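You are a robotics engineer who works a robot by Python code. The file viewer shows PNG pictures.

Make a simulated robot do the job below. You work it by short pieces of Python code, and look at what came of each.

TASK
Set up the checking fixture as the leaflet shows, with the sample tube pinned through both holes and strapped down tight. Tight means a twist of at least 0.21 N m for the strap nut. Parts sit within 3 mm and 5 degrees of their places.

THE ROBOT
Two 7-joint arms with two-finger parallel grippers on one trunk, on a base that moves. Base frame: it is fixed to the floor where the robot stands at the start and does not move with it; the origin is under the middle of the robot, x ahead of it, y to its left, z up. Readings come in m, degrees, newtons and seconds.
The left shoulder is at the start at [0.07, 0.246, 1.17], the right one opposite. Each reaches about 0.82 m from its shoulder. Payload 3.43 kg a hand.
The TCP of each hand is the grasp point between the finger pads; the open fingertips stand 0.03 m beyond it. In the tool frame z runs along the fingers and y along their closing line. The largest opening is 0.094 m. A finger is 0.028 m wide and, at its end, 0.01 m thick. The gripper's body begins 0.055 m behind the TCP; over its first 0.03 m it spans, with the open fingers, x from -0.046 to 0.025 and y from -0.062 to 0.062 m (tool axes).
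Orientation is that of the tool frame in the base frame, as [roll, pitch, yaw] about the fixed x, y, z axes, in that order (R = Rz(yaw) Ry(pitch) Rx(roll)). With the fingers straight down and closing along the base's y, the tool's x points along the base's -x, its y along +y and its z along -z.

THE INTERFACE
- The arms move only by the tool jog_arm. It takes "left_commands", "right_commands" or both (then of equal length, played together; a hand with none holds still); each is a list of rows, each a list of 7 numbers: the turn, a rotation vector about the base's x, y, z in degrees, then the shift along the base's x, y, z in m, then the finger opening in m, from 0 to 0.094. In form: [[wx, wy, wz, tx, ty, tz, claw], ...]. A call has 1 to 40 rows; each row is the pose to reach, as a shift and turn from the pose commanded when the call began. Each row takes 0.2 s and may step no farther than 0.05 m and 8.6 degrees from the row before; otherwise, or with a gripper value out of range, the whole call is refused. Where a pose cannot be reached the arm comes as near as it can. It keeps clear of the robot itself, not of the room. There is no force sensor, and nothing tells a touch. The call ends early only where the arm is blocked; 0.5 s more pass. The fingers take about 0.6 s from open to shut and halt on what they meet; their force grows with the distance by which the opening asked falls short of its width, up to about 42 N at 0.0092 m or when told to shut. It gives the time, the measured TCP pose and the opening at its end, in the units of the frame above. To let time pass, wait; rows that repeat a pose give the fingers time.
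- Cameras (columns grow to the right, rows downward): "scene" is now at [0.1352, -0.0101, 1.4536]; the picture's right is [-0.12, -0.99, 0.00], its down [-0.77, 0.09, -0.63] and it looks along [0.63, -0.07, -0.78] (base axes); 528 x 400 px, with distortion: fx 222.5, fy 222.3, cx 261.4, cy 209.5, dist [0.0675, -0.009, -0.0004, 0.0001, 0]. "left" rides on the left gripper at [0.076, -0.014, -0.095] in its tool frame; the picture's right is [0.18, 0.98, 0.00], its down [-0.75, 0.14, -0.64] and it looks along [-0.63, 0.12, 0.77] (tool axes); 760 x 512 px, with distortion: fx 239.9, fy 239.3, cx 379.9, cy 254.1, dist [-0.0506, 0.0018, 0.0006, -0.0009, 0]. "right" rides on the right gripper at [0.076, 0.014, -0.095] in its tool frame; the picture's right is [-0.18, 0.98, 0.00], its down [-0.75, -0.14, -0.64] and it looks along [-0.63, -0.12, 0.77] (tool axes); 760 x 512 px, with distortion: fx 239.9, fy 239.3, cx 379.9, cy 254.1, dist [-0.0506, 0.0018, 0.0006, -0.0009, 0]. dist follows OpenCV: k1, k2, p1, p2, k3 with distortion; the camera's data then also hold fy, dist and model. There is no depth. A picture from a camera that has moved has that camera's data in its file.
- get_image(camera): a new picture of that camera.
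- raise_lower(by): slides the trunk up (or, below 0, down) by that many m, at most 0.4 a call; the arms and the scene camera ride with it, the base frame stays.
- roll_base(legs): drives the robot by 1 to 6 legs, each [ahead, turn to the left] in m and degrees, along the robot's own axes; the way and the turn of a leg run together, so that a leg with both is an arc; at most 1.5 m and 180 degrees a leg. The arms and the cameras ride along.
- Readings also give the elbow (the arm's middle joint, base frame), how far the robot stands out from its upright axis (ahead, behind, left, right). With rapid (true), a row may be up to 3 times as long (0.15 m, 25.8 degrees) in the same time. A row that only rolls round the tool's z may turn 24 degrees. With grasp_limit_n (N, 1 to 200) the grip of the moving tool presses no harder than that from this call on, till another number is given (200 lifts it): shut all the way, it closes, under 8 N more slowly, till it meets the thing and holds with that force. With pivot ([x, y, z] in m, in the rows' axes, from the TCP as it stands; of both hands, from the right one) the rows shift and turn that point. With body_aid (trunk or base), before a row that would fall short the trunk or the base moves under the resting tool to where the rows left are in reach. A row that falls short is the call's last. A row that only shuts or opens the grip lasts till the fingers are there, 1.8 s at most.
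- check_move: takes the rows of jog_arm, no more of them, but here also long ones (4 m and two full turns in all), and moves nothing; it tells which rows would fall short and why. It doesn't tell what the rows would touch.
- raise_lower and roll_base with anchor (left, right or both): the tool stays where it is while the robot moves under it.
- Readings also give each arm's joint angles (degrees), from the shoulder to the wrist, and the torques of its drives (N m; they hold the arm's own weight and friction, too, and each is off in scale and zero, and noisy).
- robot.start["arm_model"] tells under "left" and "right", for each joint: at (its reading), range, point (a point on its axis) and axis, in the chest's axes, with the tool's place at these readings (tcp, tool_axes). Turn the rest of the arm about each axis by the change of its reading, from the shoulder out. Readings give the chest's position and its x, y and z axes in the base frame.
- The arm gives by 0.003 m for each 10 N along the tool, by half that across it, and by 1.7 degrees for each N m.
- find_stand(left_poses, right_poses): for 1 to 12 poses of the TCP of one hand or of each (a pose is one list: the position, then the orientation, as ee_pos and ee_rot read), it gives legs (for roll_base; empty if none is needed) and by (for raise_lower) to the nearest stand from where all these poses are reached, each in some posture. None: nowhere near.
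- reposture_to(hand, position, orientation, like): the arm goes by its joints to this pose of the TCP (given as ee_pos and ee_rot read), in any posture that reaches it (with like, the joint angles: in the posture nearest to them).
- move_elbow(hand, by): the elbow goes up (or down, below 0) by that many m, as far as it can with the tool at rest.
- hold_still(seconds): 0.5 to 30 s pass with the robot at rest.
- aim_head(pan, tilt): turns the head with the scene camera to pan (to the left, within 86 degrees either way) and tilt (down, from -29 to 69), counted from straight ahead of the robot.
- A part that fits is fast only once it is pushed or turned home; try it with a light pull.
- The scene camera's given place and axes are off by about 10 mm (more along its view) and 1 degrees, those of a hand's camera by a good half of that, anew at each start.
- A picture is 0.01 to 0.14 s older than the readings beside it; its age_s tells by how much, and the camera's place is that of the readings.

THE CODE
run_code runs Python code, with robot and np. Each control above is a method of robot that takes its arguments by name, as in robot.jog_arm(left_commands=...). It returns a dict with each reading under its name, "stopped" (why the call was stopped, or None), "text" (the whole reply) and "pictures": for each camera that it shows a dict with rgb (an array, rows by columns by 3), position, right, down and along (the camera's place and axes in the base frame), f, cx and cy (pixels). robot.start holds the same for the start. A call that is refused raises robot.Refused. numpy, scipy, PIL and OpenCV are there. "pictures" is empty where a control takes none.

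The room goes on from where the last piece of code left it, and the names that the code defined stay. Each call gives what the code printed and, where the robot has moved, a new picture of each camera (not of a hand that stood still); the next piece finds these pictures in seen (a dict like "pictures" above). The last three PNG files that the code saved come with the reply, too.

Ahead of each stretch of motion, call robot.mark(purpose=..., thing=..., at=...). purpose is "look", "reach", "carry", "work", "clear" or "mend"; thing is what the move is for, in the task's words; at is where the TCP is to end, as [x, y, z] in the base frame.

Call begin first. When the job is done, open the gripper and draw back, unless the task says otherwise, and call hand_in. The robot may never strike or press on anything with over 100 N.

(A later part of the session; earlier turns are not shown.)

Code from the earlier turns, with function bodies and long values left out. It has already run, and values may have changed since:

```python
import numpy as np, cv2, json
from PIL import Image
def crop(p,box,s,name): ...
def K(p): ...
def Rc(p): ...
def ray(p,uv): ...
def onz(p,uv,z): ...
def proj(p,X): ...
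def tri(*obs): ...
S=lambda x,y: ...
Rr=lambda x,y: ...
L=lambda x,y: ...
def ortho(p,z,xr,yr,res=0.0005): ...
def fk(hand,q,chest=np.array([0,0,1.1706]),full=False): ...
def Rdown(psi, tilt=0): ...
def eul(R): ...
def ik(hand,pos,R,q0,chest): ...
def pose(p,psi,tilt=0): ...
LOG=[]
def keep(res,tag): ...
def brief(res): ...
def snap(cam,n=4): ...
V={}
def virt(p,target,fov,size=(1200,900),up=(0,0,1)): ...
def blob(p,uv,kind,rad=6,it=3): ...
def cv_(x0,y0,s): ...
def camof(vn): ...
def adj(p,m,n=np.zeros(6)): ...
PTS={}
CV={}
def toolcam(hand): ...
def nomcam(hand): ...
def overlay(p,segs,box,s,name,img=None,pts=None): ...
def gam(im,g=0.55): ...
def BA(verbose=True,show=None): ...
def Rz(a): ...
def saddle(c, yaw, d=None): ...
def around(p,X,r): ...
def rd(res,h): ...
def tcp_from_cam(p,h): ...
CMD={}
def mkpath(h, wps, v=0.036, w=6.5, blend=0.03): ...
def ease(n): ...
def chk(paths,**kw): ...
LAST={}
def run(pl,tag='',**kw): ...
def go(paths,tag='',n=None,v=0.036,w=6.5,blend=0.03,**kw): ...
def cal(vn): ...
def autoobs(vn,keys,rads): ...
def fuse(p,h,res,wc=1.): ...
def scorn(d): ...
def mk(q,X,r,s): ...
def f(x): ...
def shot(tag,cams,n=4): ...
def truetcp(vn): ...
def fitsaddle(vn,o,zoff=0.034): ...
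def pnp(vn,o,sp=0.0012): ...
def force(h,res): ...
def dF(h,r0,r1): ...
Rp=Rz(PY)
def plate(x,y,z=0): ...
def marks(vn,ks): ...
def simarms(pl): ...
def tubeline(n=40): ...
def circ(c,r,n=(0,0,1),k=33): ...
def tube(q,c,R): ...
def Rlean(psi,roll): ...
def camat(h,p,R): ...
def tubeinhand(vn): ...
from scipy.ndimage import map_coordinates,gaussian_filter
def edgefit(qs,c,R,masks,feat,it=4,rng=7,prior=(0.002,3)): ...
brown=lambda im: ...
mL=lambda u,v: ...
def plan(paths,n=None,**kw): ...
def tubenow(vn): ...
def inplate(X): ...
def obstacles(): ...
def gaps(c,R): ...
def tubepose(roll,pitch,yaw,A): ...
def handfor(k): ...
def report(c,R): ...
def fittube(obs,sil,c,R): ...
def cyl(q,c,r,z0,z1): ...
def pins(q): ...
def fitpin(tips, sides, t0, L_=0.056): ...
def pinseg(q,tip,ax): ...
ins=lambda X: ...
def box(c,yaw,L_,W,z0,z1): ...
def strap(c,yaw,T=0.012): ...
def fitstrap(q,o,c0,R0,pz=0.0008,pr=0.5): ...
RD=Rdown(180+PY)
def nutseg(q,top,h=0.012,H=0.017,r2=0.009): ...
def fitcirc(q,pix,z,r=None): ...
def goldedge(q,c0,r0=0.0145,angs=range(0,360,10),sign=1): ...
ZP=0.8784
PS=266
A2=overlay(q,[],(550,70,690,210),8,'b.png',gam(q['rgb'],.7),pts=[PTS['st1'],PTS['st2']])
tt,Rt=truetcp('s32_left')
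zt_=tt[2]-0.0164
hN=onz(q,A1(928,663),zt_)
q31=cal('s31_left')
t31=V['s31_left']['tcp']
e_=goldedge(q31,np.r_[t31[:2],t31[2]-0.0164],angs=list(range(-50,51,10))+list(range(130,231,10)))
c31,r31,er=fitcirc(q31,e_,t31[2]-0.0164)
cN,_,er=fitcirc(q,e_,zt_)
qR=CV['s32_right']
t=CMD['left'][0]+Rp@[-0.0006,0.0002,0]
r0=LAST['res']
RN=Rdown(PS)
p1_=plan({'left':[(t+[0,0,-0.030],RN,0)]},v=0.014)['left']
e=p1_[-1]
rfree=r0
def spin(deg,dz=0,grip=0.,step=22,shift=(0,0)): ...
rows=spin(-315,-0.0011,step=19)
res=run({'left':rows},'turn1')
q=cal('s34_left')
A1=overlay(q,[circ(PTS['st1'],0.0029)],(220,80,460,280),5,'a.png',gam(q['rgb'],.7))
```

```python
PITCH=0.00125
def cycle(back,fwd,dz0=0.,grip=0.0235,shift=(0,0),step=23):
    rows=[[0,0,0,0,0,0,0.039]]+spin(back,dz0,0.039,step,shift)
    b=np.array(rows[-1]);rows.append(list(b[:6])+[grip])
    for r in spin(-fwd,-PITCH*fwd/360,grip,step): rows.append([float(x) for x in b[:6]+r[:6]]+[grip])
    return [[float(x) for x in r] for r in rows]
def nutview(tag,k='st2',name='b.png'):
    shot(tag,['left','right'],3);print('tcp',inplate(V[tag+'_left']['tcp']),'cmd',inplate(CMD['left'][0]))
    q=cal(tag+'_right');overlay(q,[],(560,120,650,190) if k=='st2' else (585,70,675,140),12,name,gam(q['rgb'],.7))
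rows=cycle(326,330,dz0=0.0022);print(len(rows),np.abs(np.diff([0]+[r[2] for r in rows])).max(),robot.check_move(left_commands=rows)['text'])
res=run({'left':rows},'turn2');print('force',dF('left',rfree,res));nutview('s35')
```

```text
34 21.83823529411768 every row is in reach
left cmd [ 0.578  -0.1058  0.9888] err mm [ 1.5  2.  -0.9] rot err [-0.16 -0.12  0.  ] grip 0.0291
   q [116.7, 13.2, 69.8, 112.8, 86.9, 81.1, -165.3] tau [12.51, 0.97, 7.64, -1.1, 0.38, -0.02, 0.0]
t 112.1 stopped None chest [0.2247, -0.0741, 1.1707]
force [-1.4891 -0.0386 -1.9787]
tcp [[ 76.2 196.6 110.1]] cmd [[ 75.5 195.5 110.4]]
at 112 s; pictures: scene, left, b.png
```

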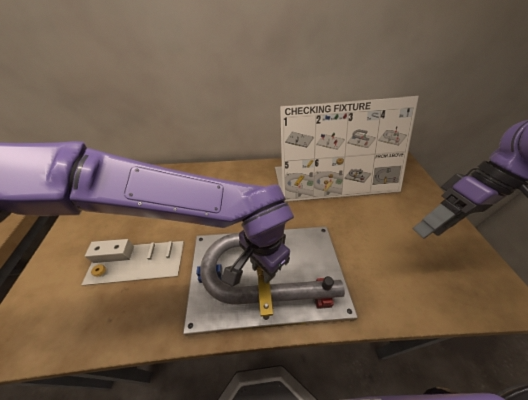

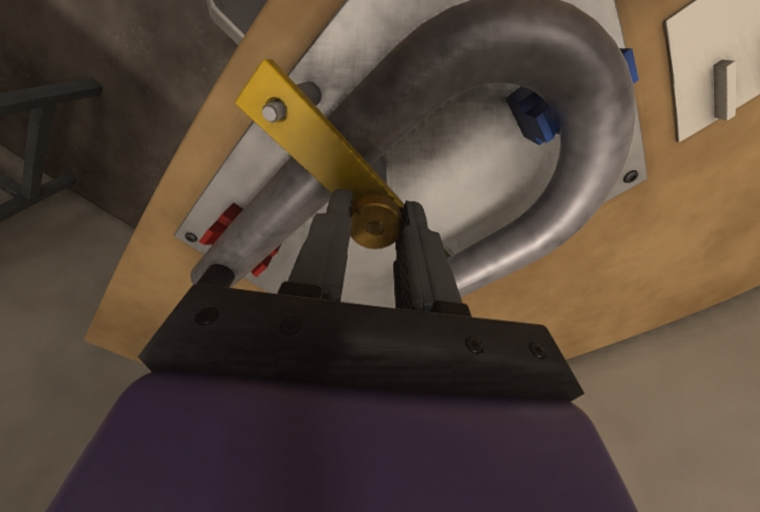

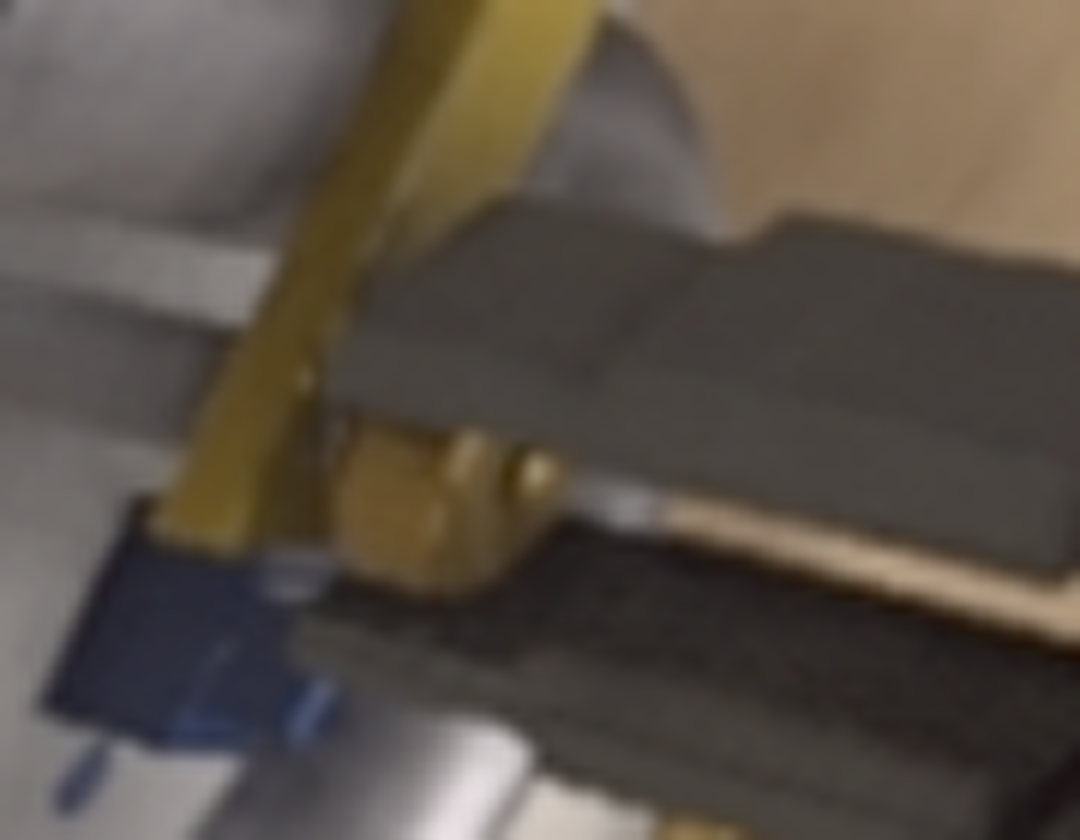

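```python
def studtop(vn,k):
    q=cal(vn);uv=proj(q,PTS[k])[0];im=q['rgb'].astype(float);r=np.linalg.norm(proj(q,PTS[k]+0.0028*np.array(q['right']))[0]-uv)
    g=gaussian_filter(im[...,2],0.7);best=None
    ring=circ(PTS[k],0.0022)[:-1];ring2=circ(PTS[k],0.0035)[:-1];a=proj(q,ring);b=proj(q,ring2)
    for du in np.arange(-3,3.1,.2):
        for dv in np.arange(-3,3.1,.2):
            s_=map_coordinates(g,[a[:,1]+dv,a[:,0]+du],order=1).mean()-map_coordinates(g,[b[:,1]+dv,b[:,0]+du],order=1).mean()
            if best is None or s_>best[0]: best=(s_,du,dv)
    return uv+best[1:]
def nutheight(vn,k,other,mk_):
    o=marks(vn,mk_)
    if other: o[other]=studtop(vn,other)
    pnp(vn,o);q=CV[vn];tt,Rt=truetcp(vn);im=q['rgb'].astype(float)
    fe=gaussian_filter(im[...,2]/(im[...,0]+5),0.6);a0=np.degrees(np.arctan2(-Rt[1,0],-Rt[0,0]));zs_=np.arange(0.084,0.099,0.0001);sc_=[]
    for z in zs_:
        ang=np.radians(a0+np.arange(-35,36,5));d=np.c_[np.cos(ang),np.sin(ang),0*ang];c_=np.r_[PTS[k][:2],ZP+z]
        a=proj(q,c_+d*0.0141);b=proj(q,c_+d*0.0149)
        sc_.append(map_coordinates(fe,[b[:,1],b[:,0]],order=3).mean()-map_coordinates(fe,[a[:,1],a[:,0]],order=3).mean())
    z=zs_[int(np.argmax(sc_))];print(vn,'nut top',round(z*1e3,1),'tcp',inplate(tt));return z
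nutheight('s33_left','st2','st1',{})
for v in('s34_left','s35_left'): nutheight(v,'st2','st1',dict(sNR=8,sFL=10))
```

```text
pnp res {'st1': 0.0} shift [ 0.3 -0.1 -0.1] [-0. -0.  0.]
s33_left nut top 94.3 tcp [[ 75.8 196.4 111.5]]
pnp res {'sNR': 0.1, 'sFL': 0.1, 'st1': 0.0} shift [ 0.1 -0.4  0.5] [-0.03  0.    0.06]
s34_left nut top 93.5 tcp [[ 76.  196.6 110.7]]
pnp res {'sNR': 0.1, 'sFL': 0.3, 'st1': 0.1} shift [ 0.1 -0.4 -0.7] [-0.04 -0.03 -0.11]
s35_left nut top 92.2 tcp [[ 76.3 196.1 109.5]]
at 112 s; pictures: none, as the robot has not moved
```

```python
def strokes(nmax,k,other,mk_,tag,**kw):
    for i in range(nmax):
        res=run({'left':cycle(330,330,**kw)},f'{tag}{i}');kw.pop('shift',None)
        shot(f'{tag}{i}',['left'],2)
        try: z=nutheight(f'{tag}{i}_left',k,other,mk_)
        except Exception as ex: print(ex)
        if res['stopped'] or res['left_joint torques'][6]<-0.12: break
    return res
res=strokes(3,'st2','st1',dict(sNR=8,sFL=10),'ta',shift=(-0.0003,0.0002));print('force',dF('left',rfree,res));nutview('s36')
```

```text
left cmd [ 0.5777 -0.1056  0.9876] err mm [ 1.5  2.  -1.2] rot err [-0.04 -0.28  0.  ] grip 0.0291
   q [116.8, 13.1, 69.5, 112.9, 86.8, 80.7, -165.0] tau [12.12, 0.78, 7.69, -1.11, 0.44, 0.02, 0.0]
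t 120.3 stopped None chest [0.2245, -0.0752, 1.1714]
pnp res {'sNR': 0.1, 'sFL': 0.2, 'st1': 0.1} shift [-0.2 -0.3 -0.4] [-0.   -0.03 -0.07]
ta0_left nut top 91.2 tcp [[ 76.1 196.3 108.2]]
left cmd [ 0.5777 -0.1056  0.9865] err mm [ 0.3  1.7 -0.4] rot err [-0.1 -0.2  0. ] grip 0.0291
   q [117.3, 13.1, 69.3, 113.0, 87.5, 80.4, -165.1] tau [11.86, 0.79, 7.64, -1.05, 0.42, 0.03, 0.02]
t 128.5 stopped None chest [0.2245, -0.0743, 1.168]
pnp res {'sNR': 0.1, 'sFL': 0.2, 'st1': 0.1} shift [ 0.1 -0.4 -0.6] [-0.02 -0.04 -0.08]
ta1_left nut top 90.1 tcp [[ 75.9 196.6 107.5]]
left cmd [ 0.5777 -0.1056  0.9853] err mm [ 0.7  2.4 -0.1] rot err [-0.02 -0.14  0.1 ] grip 0.0291
   q [116.7, 12.9, 69.1, 112.8, 86.9, 80.3, -164.7] tau [11.99, 0.84, 7.53, -0.89, 0.44, 0.04, -0.03]
t 136.7 stopped None chest [0.2243, -0.0751, 1.1722]
pnp res {'sNR': 0.1, 'sFL': 0.2, 'st1': 0.1} shift [ 0.3 -0.4 -0.7] [-0.   -0.04 -0.04]
ta2_left nut top 88.8 tcp [[ 76.2 196.3 106.1]]
force [-1.8752  0.147  -2.7002]
tcp [[ 75.8 196.8 106.8]] cmd [[ 75.2 195.7 106.9]]
at 137 s; pictures: scene, left, b.png
```

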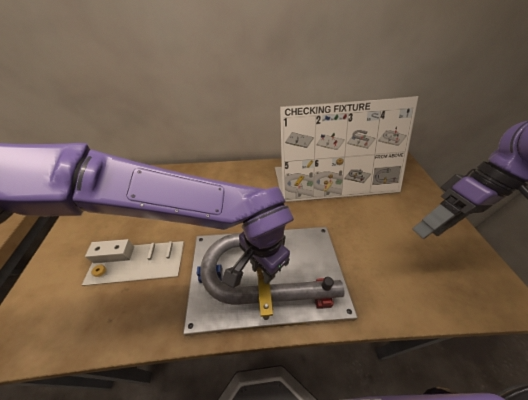

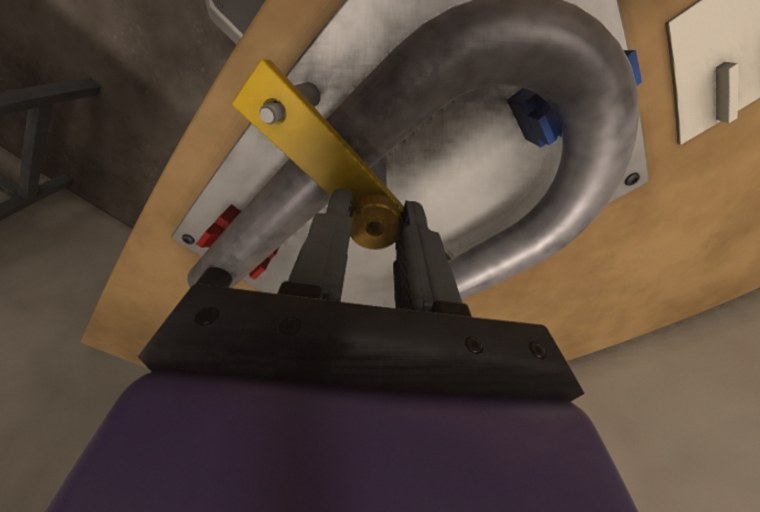

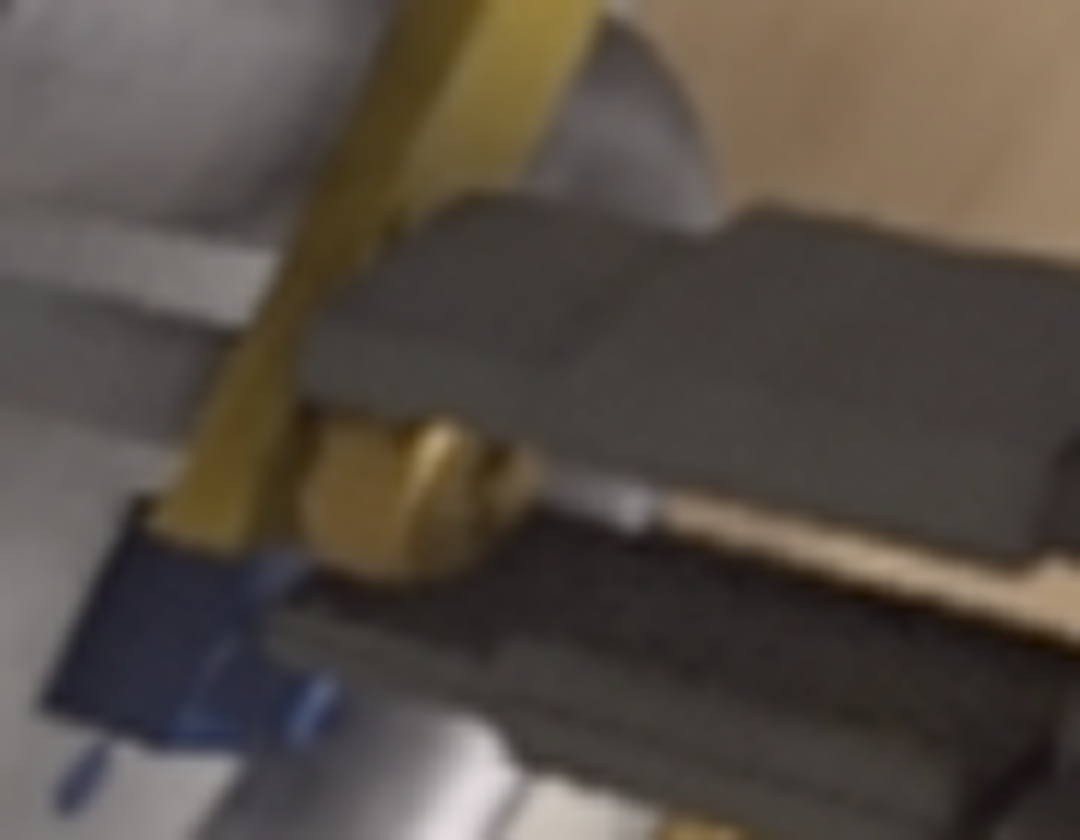

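```python
res=run({'left':cycle(330,90)},'tb0')
def steps(n,deg,grip=0.0235,thr=-0.12,step=23):
    res=LAST['res']
    for i in range(n):
        if res['left_joint torques'][6]<thr or res['stopped'] or res['left_joint angles'][6]-deg<-168: break
        res=run({'left':spin(-deg,-PITCH*deg/360,grip,step)},'step')
    return res
res=steps(3,80);shot('s37',['left'],2)
```

```text
left cmd [ 0.5777 -0.1056  0.985 ] err mm [-0.4  1.8 -0.6] rot err [-0.21  0.07  0.2 ] grip 0.0289
   q [112.8, 14.4, 72.3, 112.9, 82.3, 84.4, 74.8] tau [12.57, 0.39, 8.7, -2.04, -0.08, -0.42, 0.12]
t 143.7 stopped None chest [0.2225, -0.0745, 1.1703]
left cmd [ 0.5777 -0.1056  0.9847] err mm [-0.5  2.2 -0. ] rot err [0.23 0.28 0.3 ] grip 0.0291
   q [114.6, 13.4, 70.8, 112.4, 84.7, 82.9, -5.1] tau [13.03, 0.61, 8.25, -2.2, -0.02, -0.54, -0.05]
t 145.2 stopped None chest [0.2225, -0.0746, 1.1702]
left cmd [ 0.5777 -0.1056  0.9844] err mm [-1.1  2.2  0.1] rot err [0.13 0.18 0.4 ] grip 0.0293
   q [115.7, 13.1, 69.9, 112.6, 86.1, 81.5, -84.9] tau [13.59, 1.97, 8.28, -2.55, -0.51, -0.8, -0.26]
t 146.6 stopped None chest [0.2222, -0.0748, 1.1702]
at 147 s; pictures: scene, left
```

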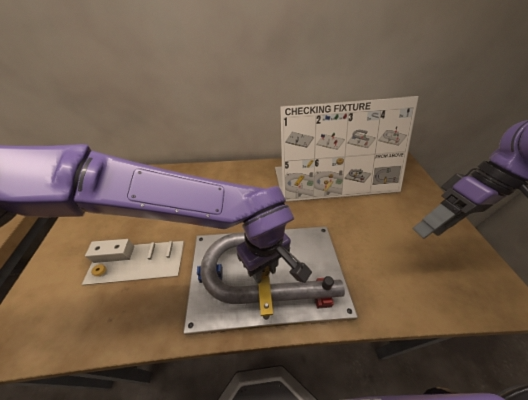

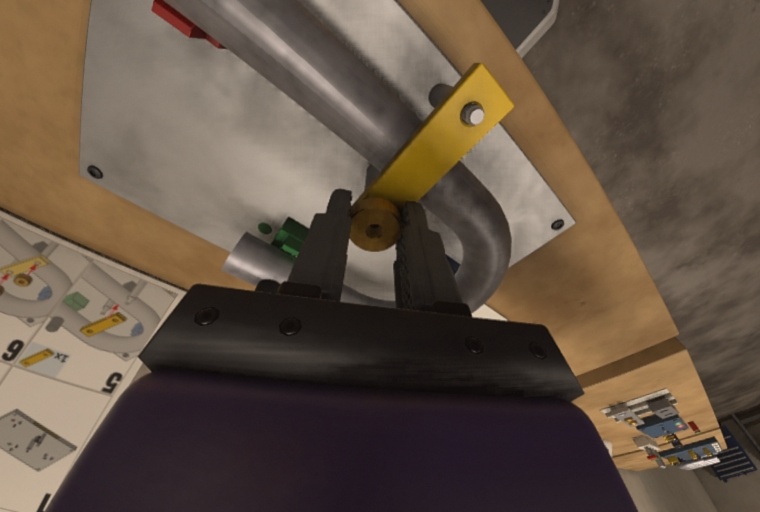

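```python
nutheight('s37_left','st2','st1',dict(sFR=11,sNL=10))
res=run({'left':[[0,0,0,0,0,0,0.]]+spin(-20,0,0.,7)},'tight1');shot('s38',['left'],3)
print([robot.get_image(camera='left').get('left_joint torques') for _ in range(3)])
overlay(cal('s37_left'),[],(335,175,415,265),10,'a.png',gam(V['s37_left']['rgb'],.6))
overlay(cal('s38_left'),[],(335,175,415,265),10,'b.png',gam(V['s38_left']['rgb'],.6))
```

```text
pnp res {'sFR': 0.0, 'sNL': 0.2, 'st1': 0.1} shift [ 0.1 -0.4 -0.1] [-0.02  0.03  0.04]
s37_left nut top 88.6 tcp [[ 75.  196.1 105.6]]
left cmd [ 0.5777 -0.1056  0.9844] err mm [-1.2  2.4  0.1] rot err [ 0.22 -0.17  0.4 ] grip 0.0287
   q [116.1, 12.9, 69.7, 112.7, 86.2, 81.2, -104.5] tau [13.07, 0.82, 8.47, -2.22, -0.34, -0.79, -0.14]
t 148.2 stopped None chest [0.2223, -0.0746, 1.1702]
[None, None, None]
at 148 s; pictures: scene, left, a.png, b.png
```

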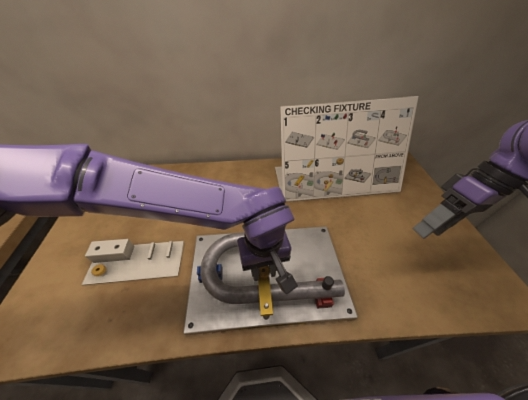

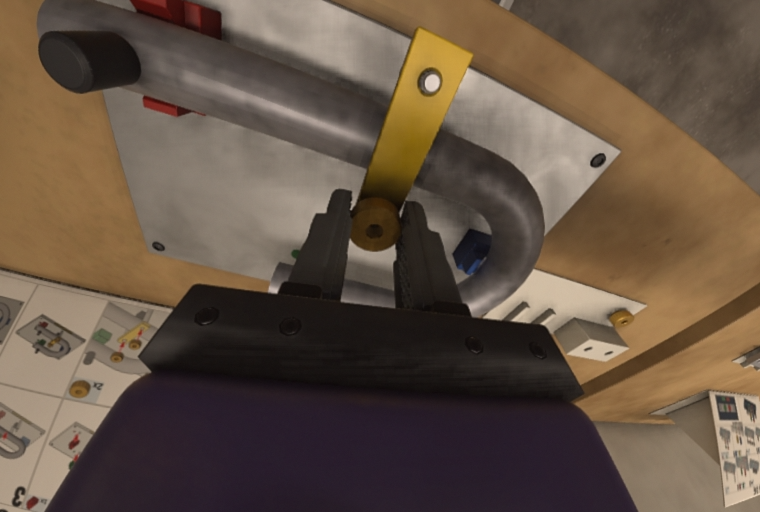

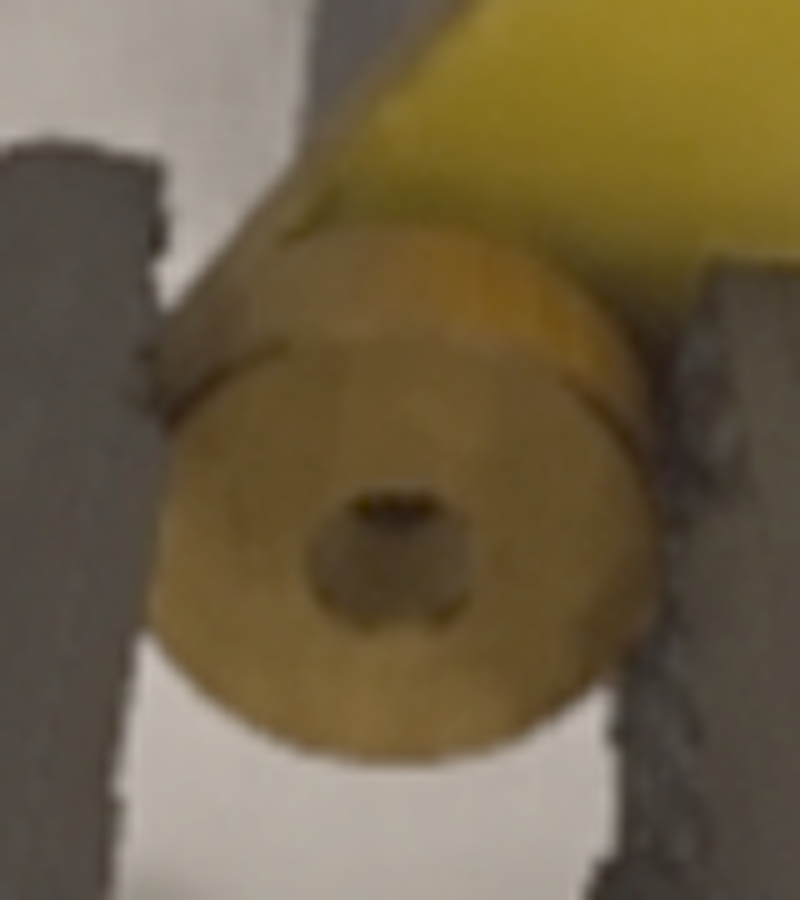

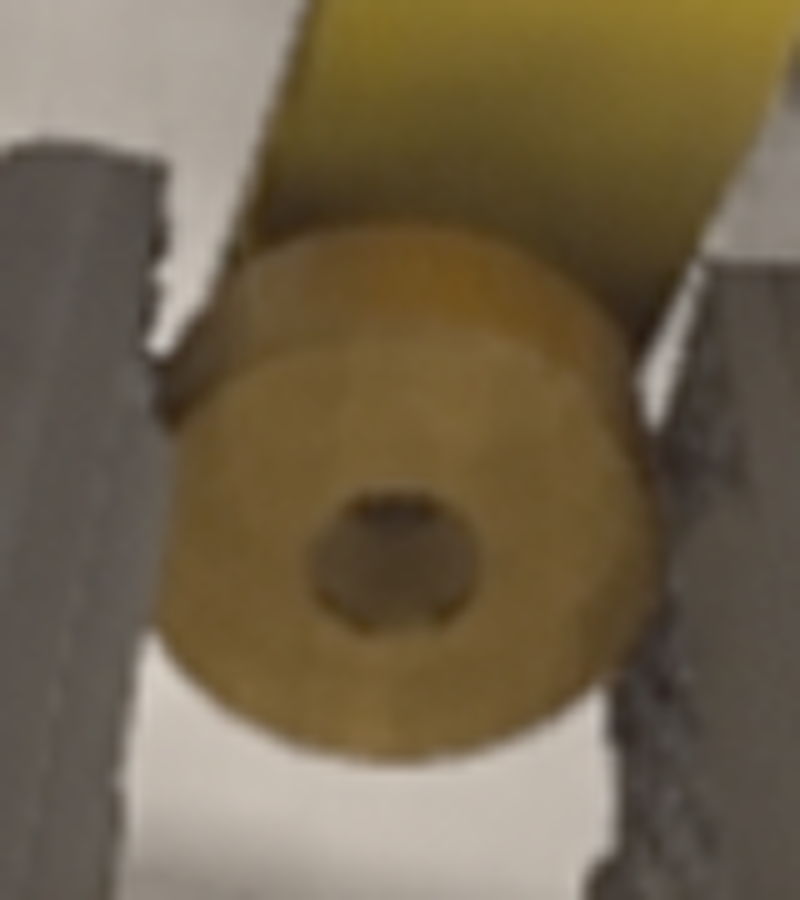

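```python
res=run({'left':spin(-30,-0.0001,0.,9)},'tight2');shot('s39',['left'],3)
overlay(cal('s39_left'),[],(335,175,415,265),10,'a.png',gam(V['s39_left']['rgb'],.6))
```

```text
left cmd [ 0.5777 -0.1056  0.9843] err mm [ 0.5  1.  -0.3] rot err [ 0.02 -0.22  0.6 ] grip 0.0287
   q [116.4, 13.0, 69.4, 112.8, 86.5, 80.7, -134.2] tau [12.77, 0.6, 8.36, -2.0, -0.02, -0.59, -0.2]
t 149.5 stopped None chest [0.2226, -0.0747, 1.1702]
at 149 s; pictures: scene, left, a.png
```

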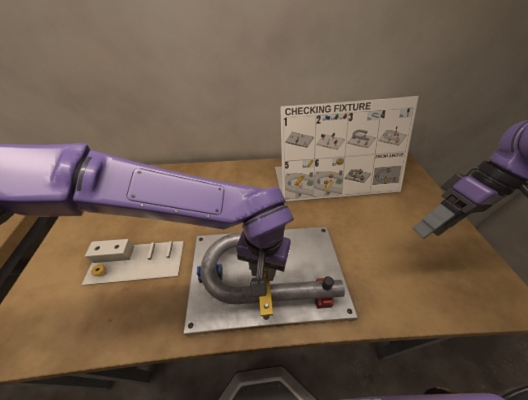

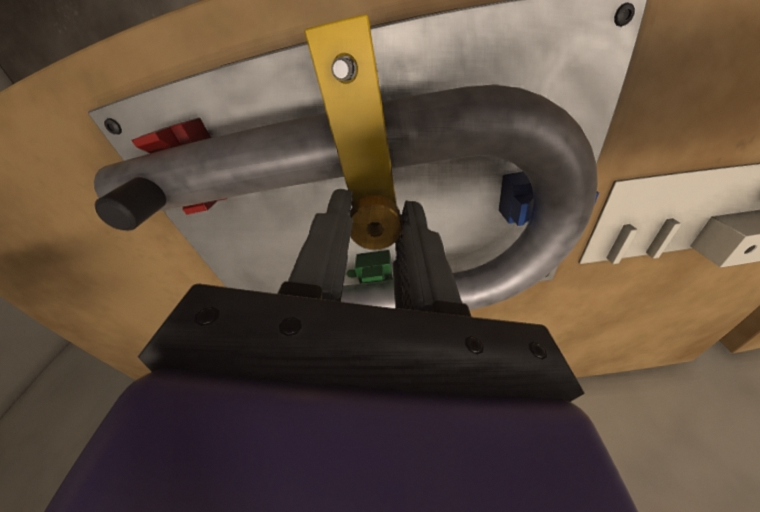

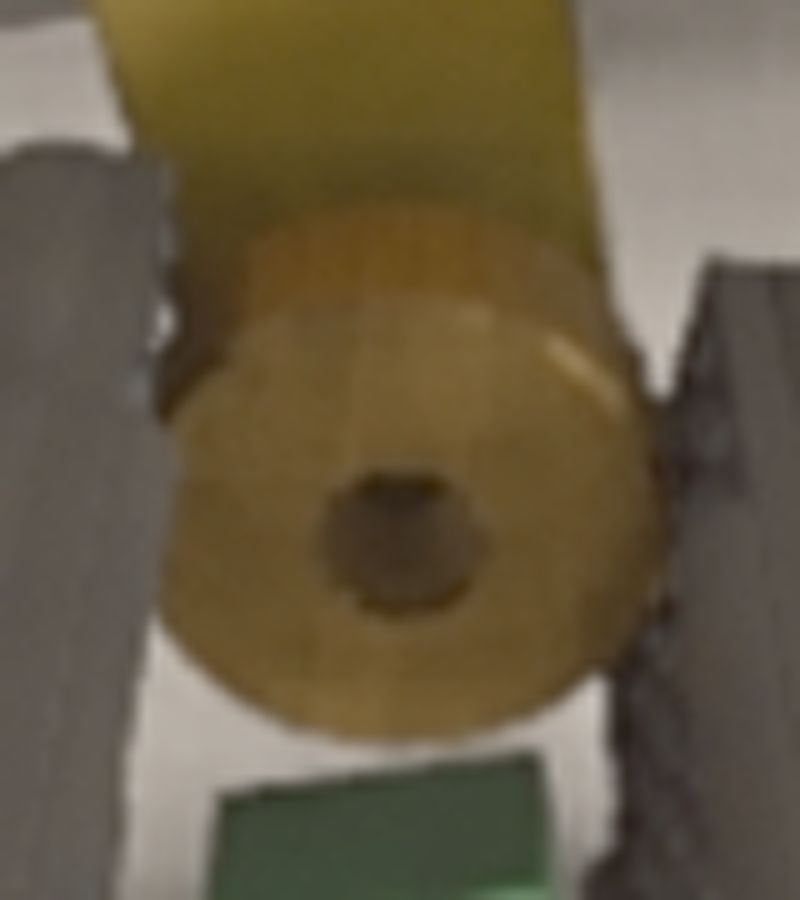

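```python
shot('s39b',['left'],24)
def enh(p,box,s,name,k=5):
    x0,y0,x1,y1=box;g=p['rgb'][y0:y1,x0:x1].astype(float).mean(2);d=g-gaussian_filter(g,3)
    Image.fromarray(np.clip(128+k*3*d,0,255).astype(np.uint8)).resize(((x1-x0)*s,(y1-y0)*s),Image.BICUBIC).save(name)
enh(V['s39b_left'],(340,185,410,255),13,'a.png');enh(V['s38_left'],(340,185,410,255),13,'b.png');enh(V['s37_left'],(340,185,410,255),13,'c.png')
T7=[(t,r['left_joint torques'][6],r['left_joint angles'][6]) for t,r in LOG];print(T7)
```

```text
[('base', 0.06, -144.8), ('pre_rg', 0.02, -143.2), ('grip_rg', 0.05, -135.1), ('pre_place_r', 0.09, -135.0), ('near_r', 0.05, -134.9), ('seat_r', 0.1, -134.9), ('open_r', 0.11, -134.9), ('pre_place_g', 0.02, -131.9), ('near_g', 0.04, -131.1), ('seat_g', -0.06, -130.7), ('open_g', 0.09, -130.1), ('pre_place_b', 0.06, -115.2), ('seat_b', 0.05, -115.3), ('open_b', 0.06, -115.4), ('at_tube', 0.04, -84.0), ('lift_tube', 0.0, -86.8), ('carry_tube', 0.72, 128.5), ('mend_tube', 0.15, 105.1), ('seat_tube', 0.32, 87.2), ('open_t', 0.1, 87.5), ('pre_pin1', 0.09, 88.6), ('grip_pin1', 0.05, 92.2), ('pre_ins1', 0.08, 130.6), ('ins1a', 0.1, 132.7), ('ins1b', 0.05, 135.7), ('open_p1', 0.02, 135.8), ('grip_pin2', 0.08, 83.9), ('pre_ins2', 0.09, 132.8), ('ins2', 0.09, 138.0), ('open_p2', 0.07, 138.2), ('at_strap', 0.01, 111.6), ('grip_strap', 0.07, 111.6), ('pre_strap', 0.07, 71.1), ('strap_a', 0.06, 72.7), ('strap_b', 0.11, 73.6), ('open_s', 0.1, 73.7), ('at_nut1', 0.1, 16.0), ('grip_nut1', 0.02, 16.1), ('pre_nut1', 0.01, 149.7), ('nut1_touch', -0.01, 152.7), ('turn1', -0.01, -161.3), ('turn2', 0.0, -165.3), ('ta0', 0.0, -165.0), ('ta1', 0.02, -165.1), ('ta2', -0.03, -164.7), ('tb0', 0.12, 74.8), ('step', -0.05, -5.1), ('step', -0.26, -84.9), ('tight1', -0.14, -104.5), ('tight2', -0.2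, -134.2)]
at 149 s; pictures: a.png, b.png, c.png
```

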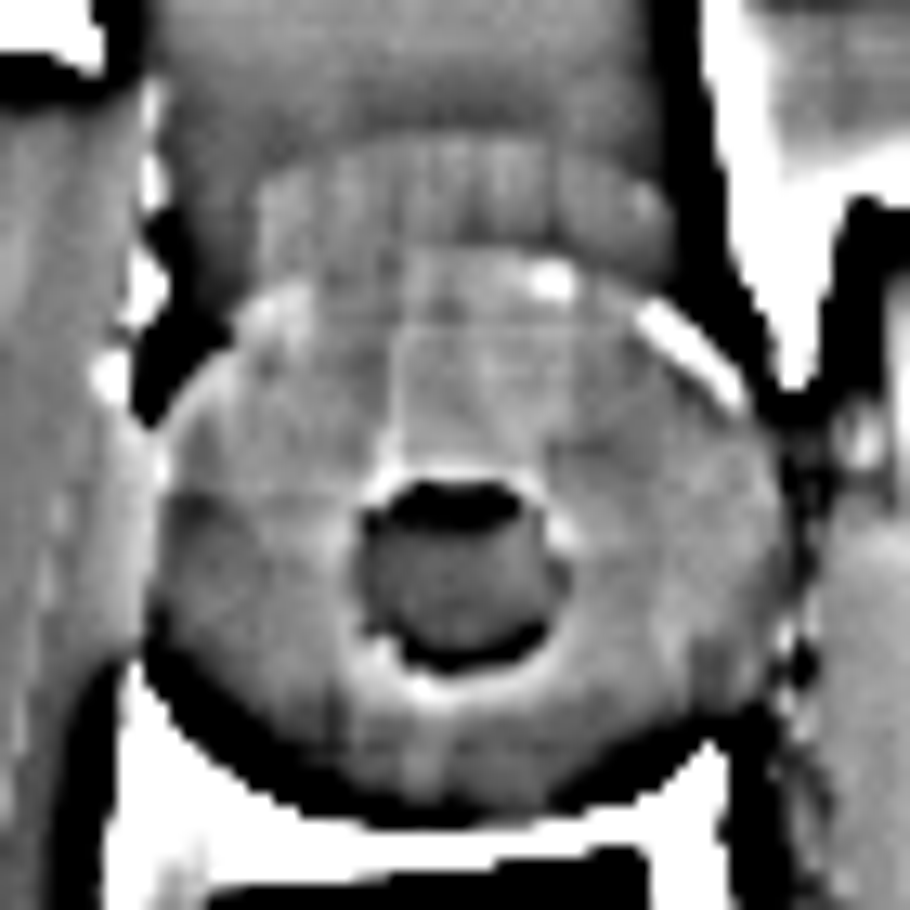

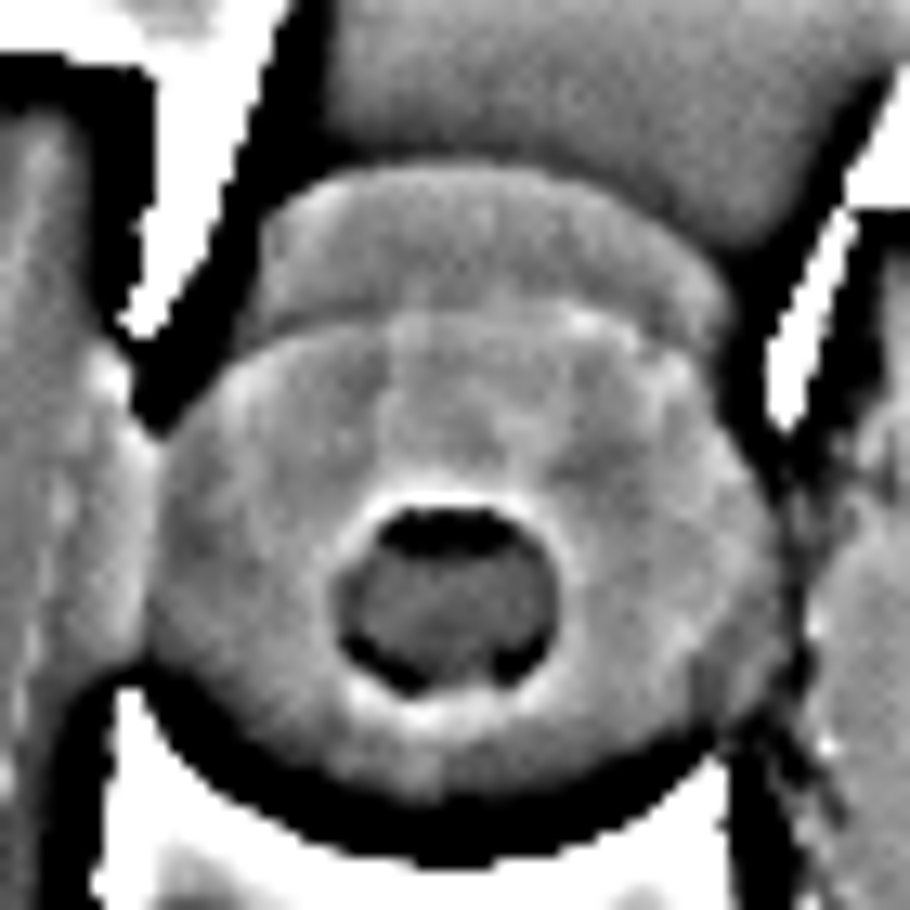

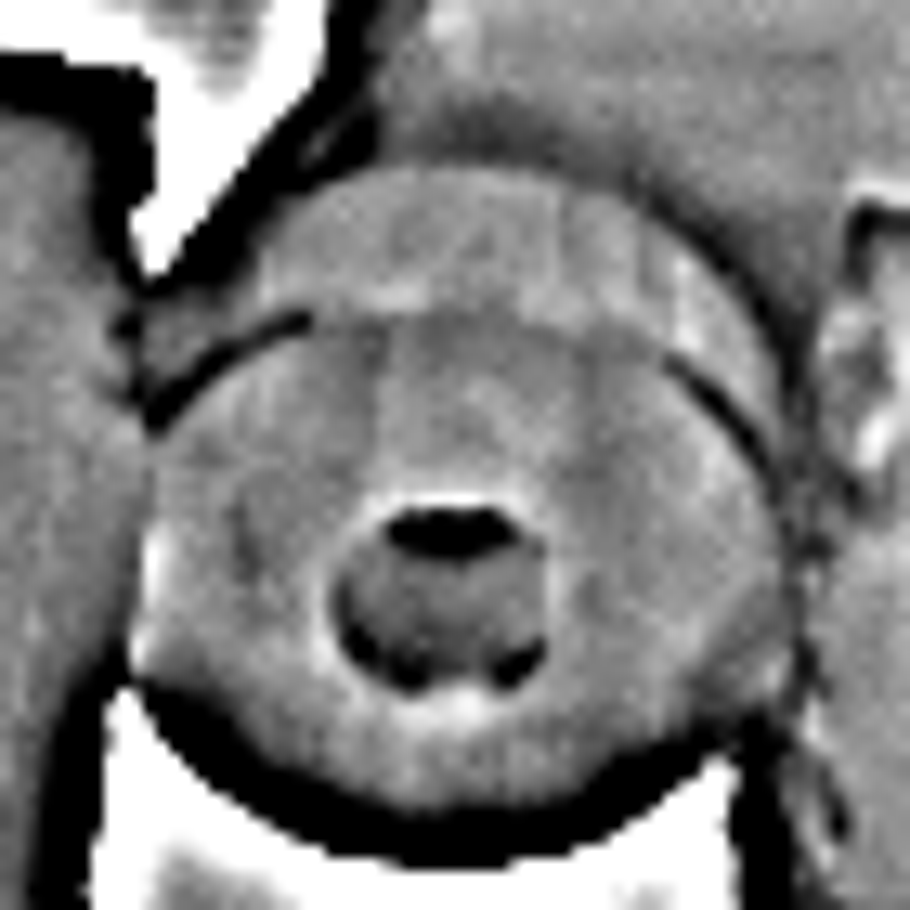

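```python
res=run({'left':[[0,0,-4.,0,0,0,0.]]},'tight3');shot('s40',['left'],24)
enh(V['s39b_left'],(345,188,405,215),18,'a.png',8);enh(V['s40_left'],(345,188,405,215),18,'b.png',8)
r_=robot.hold_still(seconds=1.0);print(r_['clock'],r_['left_joint torques'],r_['left_ee_rot'],res['left_ee_rot'],r_['left_joint angles'])
```

```text
left cmd [ 0.5777 -0.1056  0.9843] err mm [ 0.1  1.2 -0.3] rot err [ 0.18 -0.31  0.7 ] grip 0.0288
   q [116.4, 12.9, 69.4, 112.8, 86.5, 80.7, -138.1] tau [12.75, 0.25, 8.45, -1.4, -0.05, -0.76, -0.35]
t 150.0 stopped None chest [0.2226, -0.0746, 1.1703]
151.0 [12.34, 0.88, 8.69, -1.58, 0.03, -0.68, -0.23] [179.8, 0.1, 153.4] [179.7, 0.2, 153.7] [116.5, 12.9, 69.4, 112.8, 86.5, 80.7, -138.4]
at 151 s; pictures: scene, left, a.png, b.png
```

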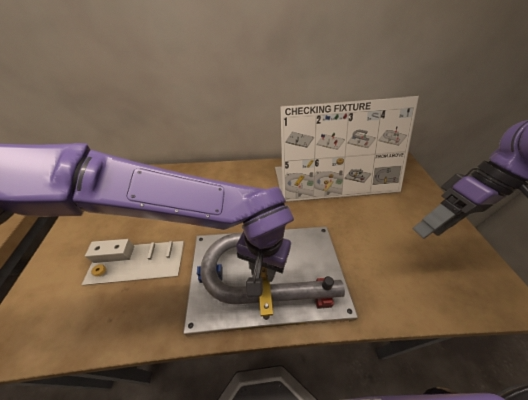

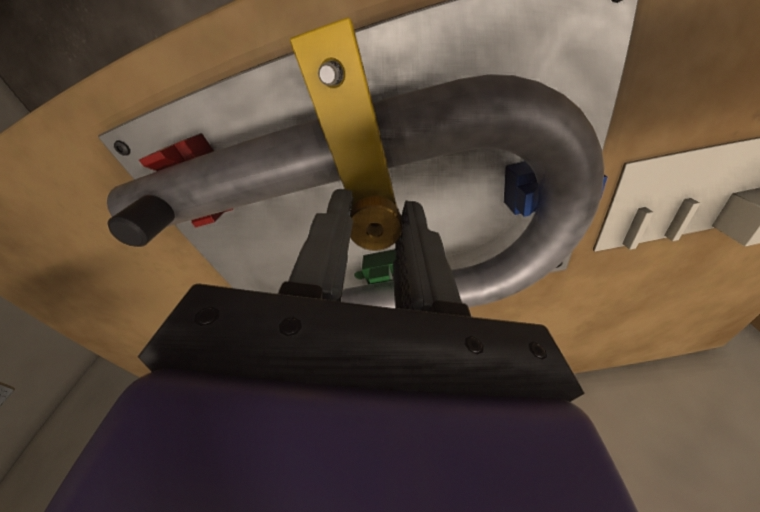

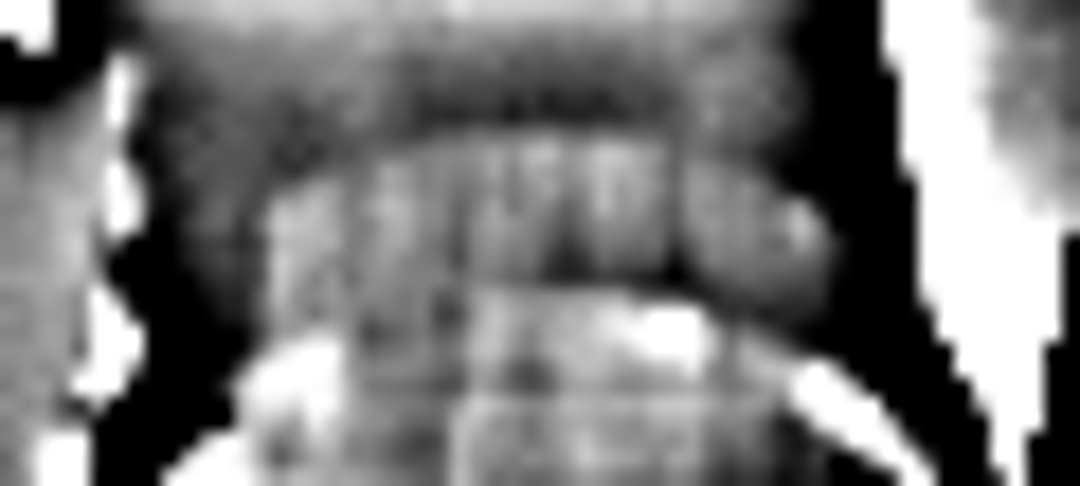

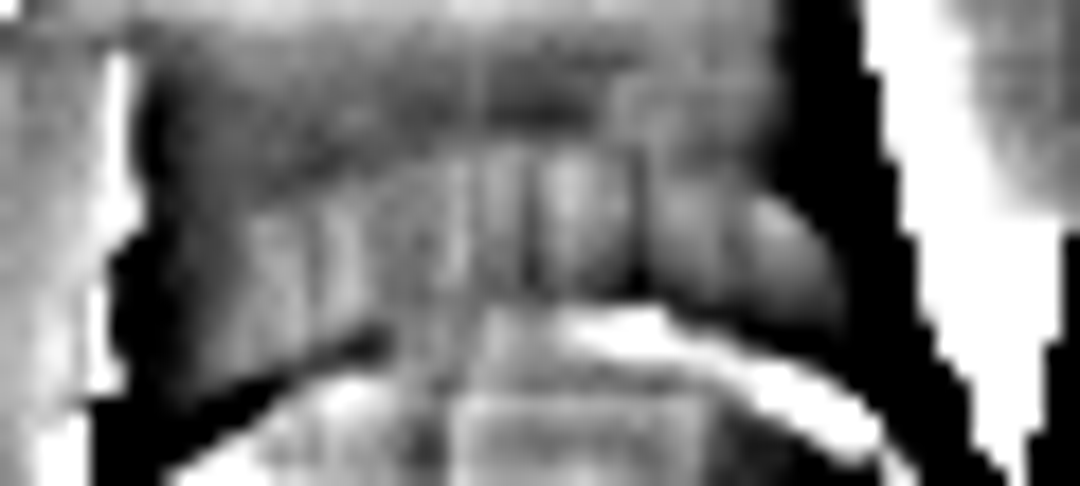

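```python
robot.mark(purpose='clear',thing='first strap nut',at=[float(x) for x in CMD['left'][0]])
res=run({'left':[[0,0,0,0,0,0,0.044]]},'open_n1')
def psiof(R): M=R@np.diag([-1.,1,-1]);return np.degrees(np.arctan2(M[1,0],M[0,0]))
l0=CMD['left'][0];ps0=psiof(CMD['left'][1]);print(ps0)
gn=np.r_[PTS['n2'][:2],0.8957]-[0.0013,0.0013,-0.0008]
wps=[(l0+[0,0,0.045],Rdown(ps0+5),0.044),((l0+gn)/2*[1,1,0]+[0,0,1.025],Rdown(80),0.046),(gn+[-0.015,-0.06,0.105],Rdown(160),0.046),(gn+[0,0,0.05],RD,0.046),(gn,RD,0.046)]
pl=plan({'left':wps},v=0.04,w=16,blend=0.025);tx=robot.check_move(left_commands=pl['left'])['text'];print(len(pl['left']),tx);assert 'every' in tx
print(np.round(np.array(pl['left'])[:,2:6]+np.r_[ps0,l0],3))
robot.mark(purpose='reach',thing='second strap nut',at=[float(x) for x in gn])
res=run(pl,'at_nut2');shot('s41',['left','right','scene'],3)
q=cal('s41_left');A1=overlay(q,nutseg(q,PTS['n2']),(335,185,415,265),10,'a.png',gam(q['rgb'],.6))
pnp('s41_right',marks('s41_right',dict(sNR=7,red=6)))
q=CV['s41_right'];A2=overlay(q,[],(550,70,690,190),8,'b.png',gam(q['rgb'],.7))
```

```text
left cmd [ 0.5777 -0.1056  0.9843] err mm [ 0.6  0.1 -0.1] rot err [ 0.18 -0.31  0.2 ] grip 0.0436
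   q [116.4, 12.8, 69.4, 112.7, 86.5, 80.6, -138.5] tau [12.57, 2.32, 7.65, -1.87, 0.0, -0.12, 0.06]
t 151.8 stopped None chest [0.2226, -0.075, 1.1702]
-27.000000000000014
18 every row is in reach
[[-25.285   0.578  -0.106   1.   ]
 [-19.643   0.579  -0.099   1.023]
 [ -6.047   0.585  -0.072   1.029]
 [  9.387   0.592  -0.04    1.028]
 [ 24.82    0.6    -0.007   1.027]
 [ 40.253   0.607   0.026   1.027]
 [ 55.686   0.614   0.058   1.026]
 [ 71.12    0.621   0.091   1.025]
 [ 86.553   0.628   0.122   1.023]
 [101.986   0.634   0.152   1.019]
 [117.42    0.64    0.182   1.014]
 [132.853   0.647   0.212   1.009]
 [148.286   0.653   0.242   1.005]
 [161.524   0.659   0.271   0.994]
 [170.703   0.666   0.299   0.97 ]
 [177.316   0.672   0.32    0.941]
 [178.5     0.673   0.324   0.912]
 [178.5     0.673   0.324   0.897]]
Traceback (most recent call last):
  File "code89", line 11, in <module>
    res=run(pl,'at_nut2');shot('s41',['left','right','scene'],3)
  File "code13", line 39, in run
    res=robot.jog_arm(**{h+'_commands':r for h,r in pl.items()},**kw);LOG.append((tag,res));LAST['res']=res
Refused: row 3 steps farther than a row can; nothing moved
at 152 s; pictures: scene, left
```

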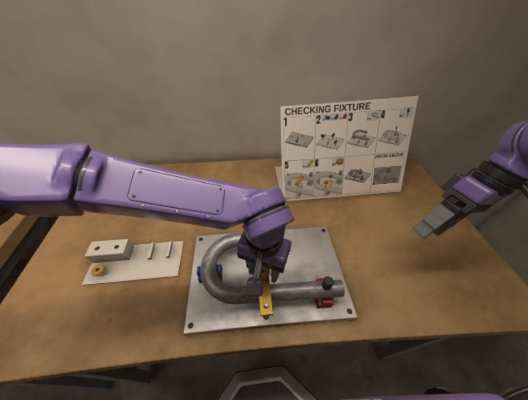

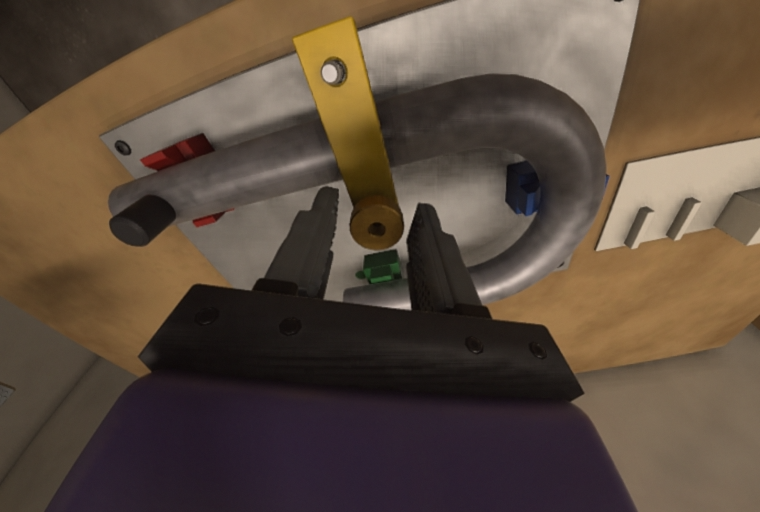

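```python
print(wps); print(gn); print(CMD['left'][0], psiof(CMD['left'][1]) if len(CMD['left'])>1 else None)
import inspect
```

```text
[(array([ 0.5777, -0.1056,  1.0293]), array([[-0.9272,  0.3746,  0.    ],
       [ 0.3746,  0.9272,  0.    ],
       [ 0.    ,  0.    , -1.    ]]), 0.044), (array([0.6252, 0.1093, 1.025 ]), array([[-0.1736, -0.9848,  0.    ],
       [-0.9848,  0.1736,  0.    ],
       [ 0.    ,  0.    , -1.    ]]), 0.046), (array([0.6577, 0.2642, 1.0015]), array([[ 0.9397, -0.342 ,  0.    ],
       [-0.342 , -0.9397,  0.    ],
       [ 0.    ,  0.    , -1.    ]]), 0.046), (array([0.6727, 0.3242, 0.9465]), array([[ 0.9997, -0.0262,  0.    ],
       [-0.0262, -0.9997,  0.    ],
       [ 0.    ,  0.    , -1.    ]]), 0.046), (array([0.6727, 0.3242, 0.8965]), array([[ 0.9997, -0.0262,  0.    ],
       [-0.0262, -0.9997,  0.    ],
       [ 0.    ,  0.    , -1.    ]]), 0.046)]
[0.6727 0.3242 0.8965]
[ 0.5777 -0.1056  0.9843] -27.000000000000014
at 152 s; pictures: none, as the robot has not moved
```

```python
pl=plan({'left':wps},v=0.04,w=7.8,blend=0.025)
r=np.array(pl['left']);print(len(r));print(np.round(r,3))
print(robot.check_move(left_commands=pl['left'])['text'])
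```

```text
30
[[  0.      0.      1.758   0.      0.      0.016   0.044]
 [ -0.     -0.      5.97    0.001   0.003   0.039   0.044]
 [ -0.     -0.     13.192   0.004   0.017   0.045   0.044]
 [ -0.     -0.     20.904   0.007   0.034   0.044   0.044]
 [ -0.     -0.     28.616   0.011   0.05    0.044   0.044]
 [ -0.     -0.     36.328   0.015   0.066   0.044   0.045]
 [ -0.     -0.     44.04    0.018   0.082   0.043   0.045]
 [ -0.     -0.     51.752   0.022   0.099   0.043   0.045]
 [ -0.     -0.     59.465   0.025   0.115   0.043   0.045]
 [ -0.     -0.     67.177   0.029   0.131   0.042   0.045]
 [ -0.     -0.     74.889   0.033   0.147   0.042   0.045]
 [ -0.     -0.     82.601   0.036   0.164   0.042   0.046]
 [  0.      0.     90.313   0.04    0.18    0.041   0.046]
 [  0.      0.     98.025   0.043   0.196   0.041   0.046]
 [  0.      0.    105.737   0.047   0.212   0.041   0.046]
 [  0.      0.    113.45    0.05    0.227   0.039   0.046]
 [  0.      0.    121.162   0.053   0.242   0.036   0.046]
 [  0.      0.    128.874   0.056   0.257   0.034   0.046]
 [  0.      0.    136.586   0.059   0.272   0.032   0.046]
 [  0.      0.    144.298   0.063   0.287   0.03    0.046]
 [  0.      0.    152.01    0.066   0.302   0.027   0.046]
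 [  0.      0.    159.723   0.069   0.317   0.025   0.046]
 [ -0.      0.    167.435   0.072   0.332   0.023   0.046]
 [ -0.      0.    175.147   0.075   0.347   0.021   0.046]
 [  0.     -0.    182.859   0.078   0.362   0.018   0.046]
 [  0.     -0.    190.571   0.083   0.382   0.006   0.046]
 [  0.     -0.    198.283   0.089   0.406  -0.016   0.046]
 [  0.     -0.    204.366   0.094   0.426  -0.043   0.046]
 [  0.     -0.    205.5     0.095   0.43   -0.072   0.046]
 [  0.     -0.    205.5     0.095   0.43   -0.088   0.046]]
every row is in reach
at 152 s; pictures: scene
```

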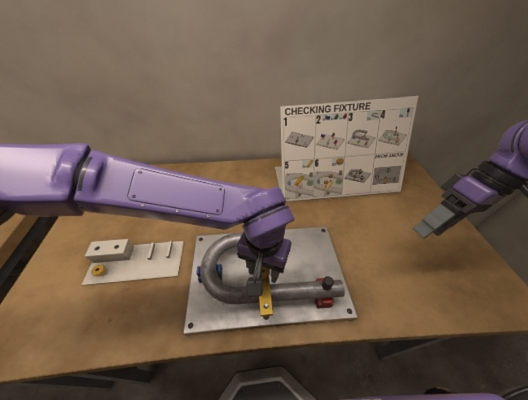

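```python
robot.mark(purpose='reach',thing='second strap nut',at=[float(x) for x in gn])
res=run(pl,'reach n2')
shot('n2',['left'],4)
q=cal('n2_left')
tt,Rt=truetcp('n2_left') if 'n2_left' in CV else (None,None)
```

```text
left cmd [0.6727 0.3242 0.8965] err mm [0.4 1.5 0.6] rot err [ 0.11  0.3  -0.  ] grip 0.0454
   q [122.4, 75.1, 39.8, 107.3, 68.3, 83.2, 2.7] tau [10.29, -6.42, 8.47, 0.21, 0.05, -0.21, 0.09]
t 158.3 stopped None chest [0.2226, -0.075, 1.17]
at 158 s; pictures: scene, left
```

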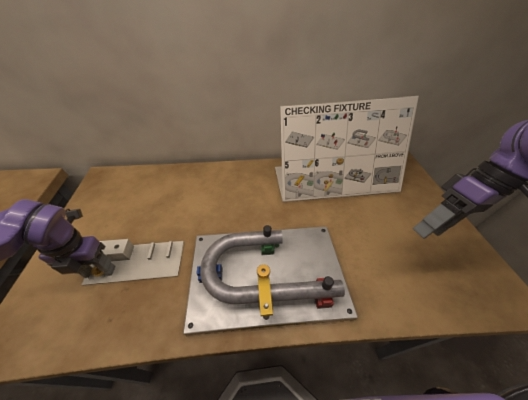

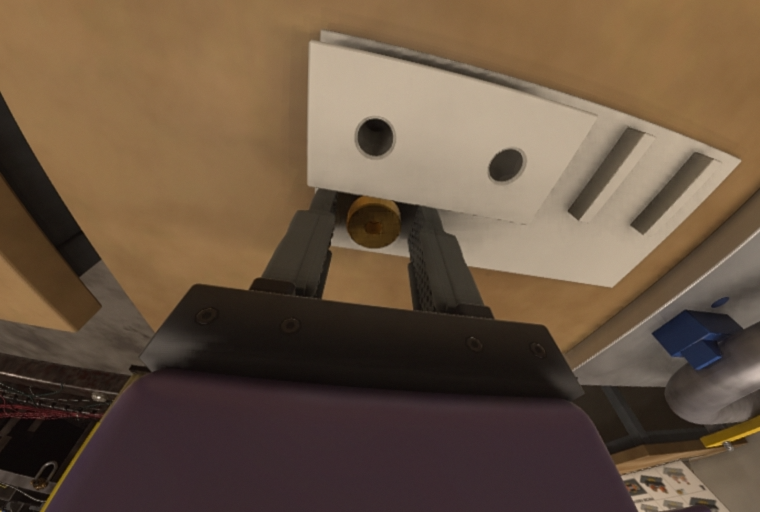

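```python
q=cal('n2_left');CV['n2_left']=q
tt,Rt=truetcp('n2_left');print(tt)
top=np.r_[tt[:2],0.879]
overlay(q,nutseg(q,top),(320,170,440,280),8,'a.png',gam(q['rgb'],.6))
overlay(q,[],(320,170,440,280),8,'b.png',gam(q['rgb'],.6))
print(proj(q,top),proj(q,PTS['n2']))
```

```text
[0.6734 0.3251 0.8969]
[[374.3197 227.7595]] [[373.7151 226.9363]]
at 158 s; pictures: a.png, b.png
```

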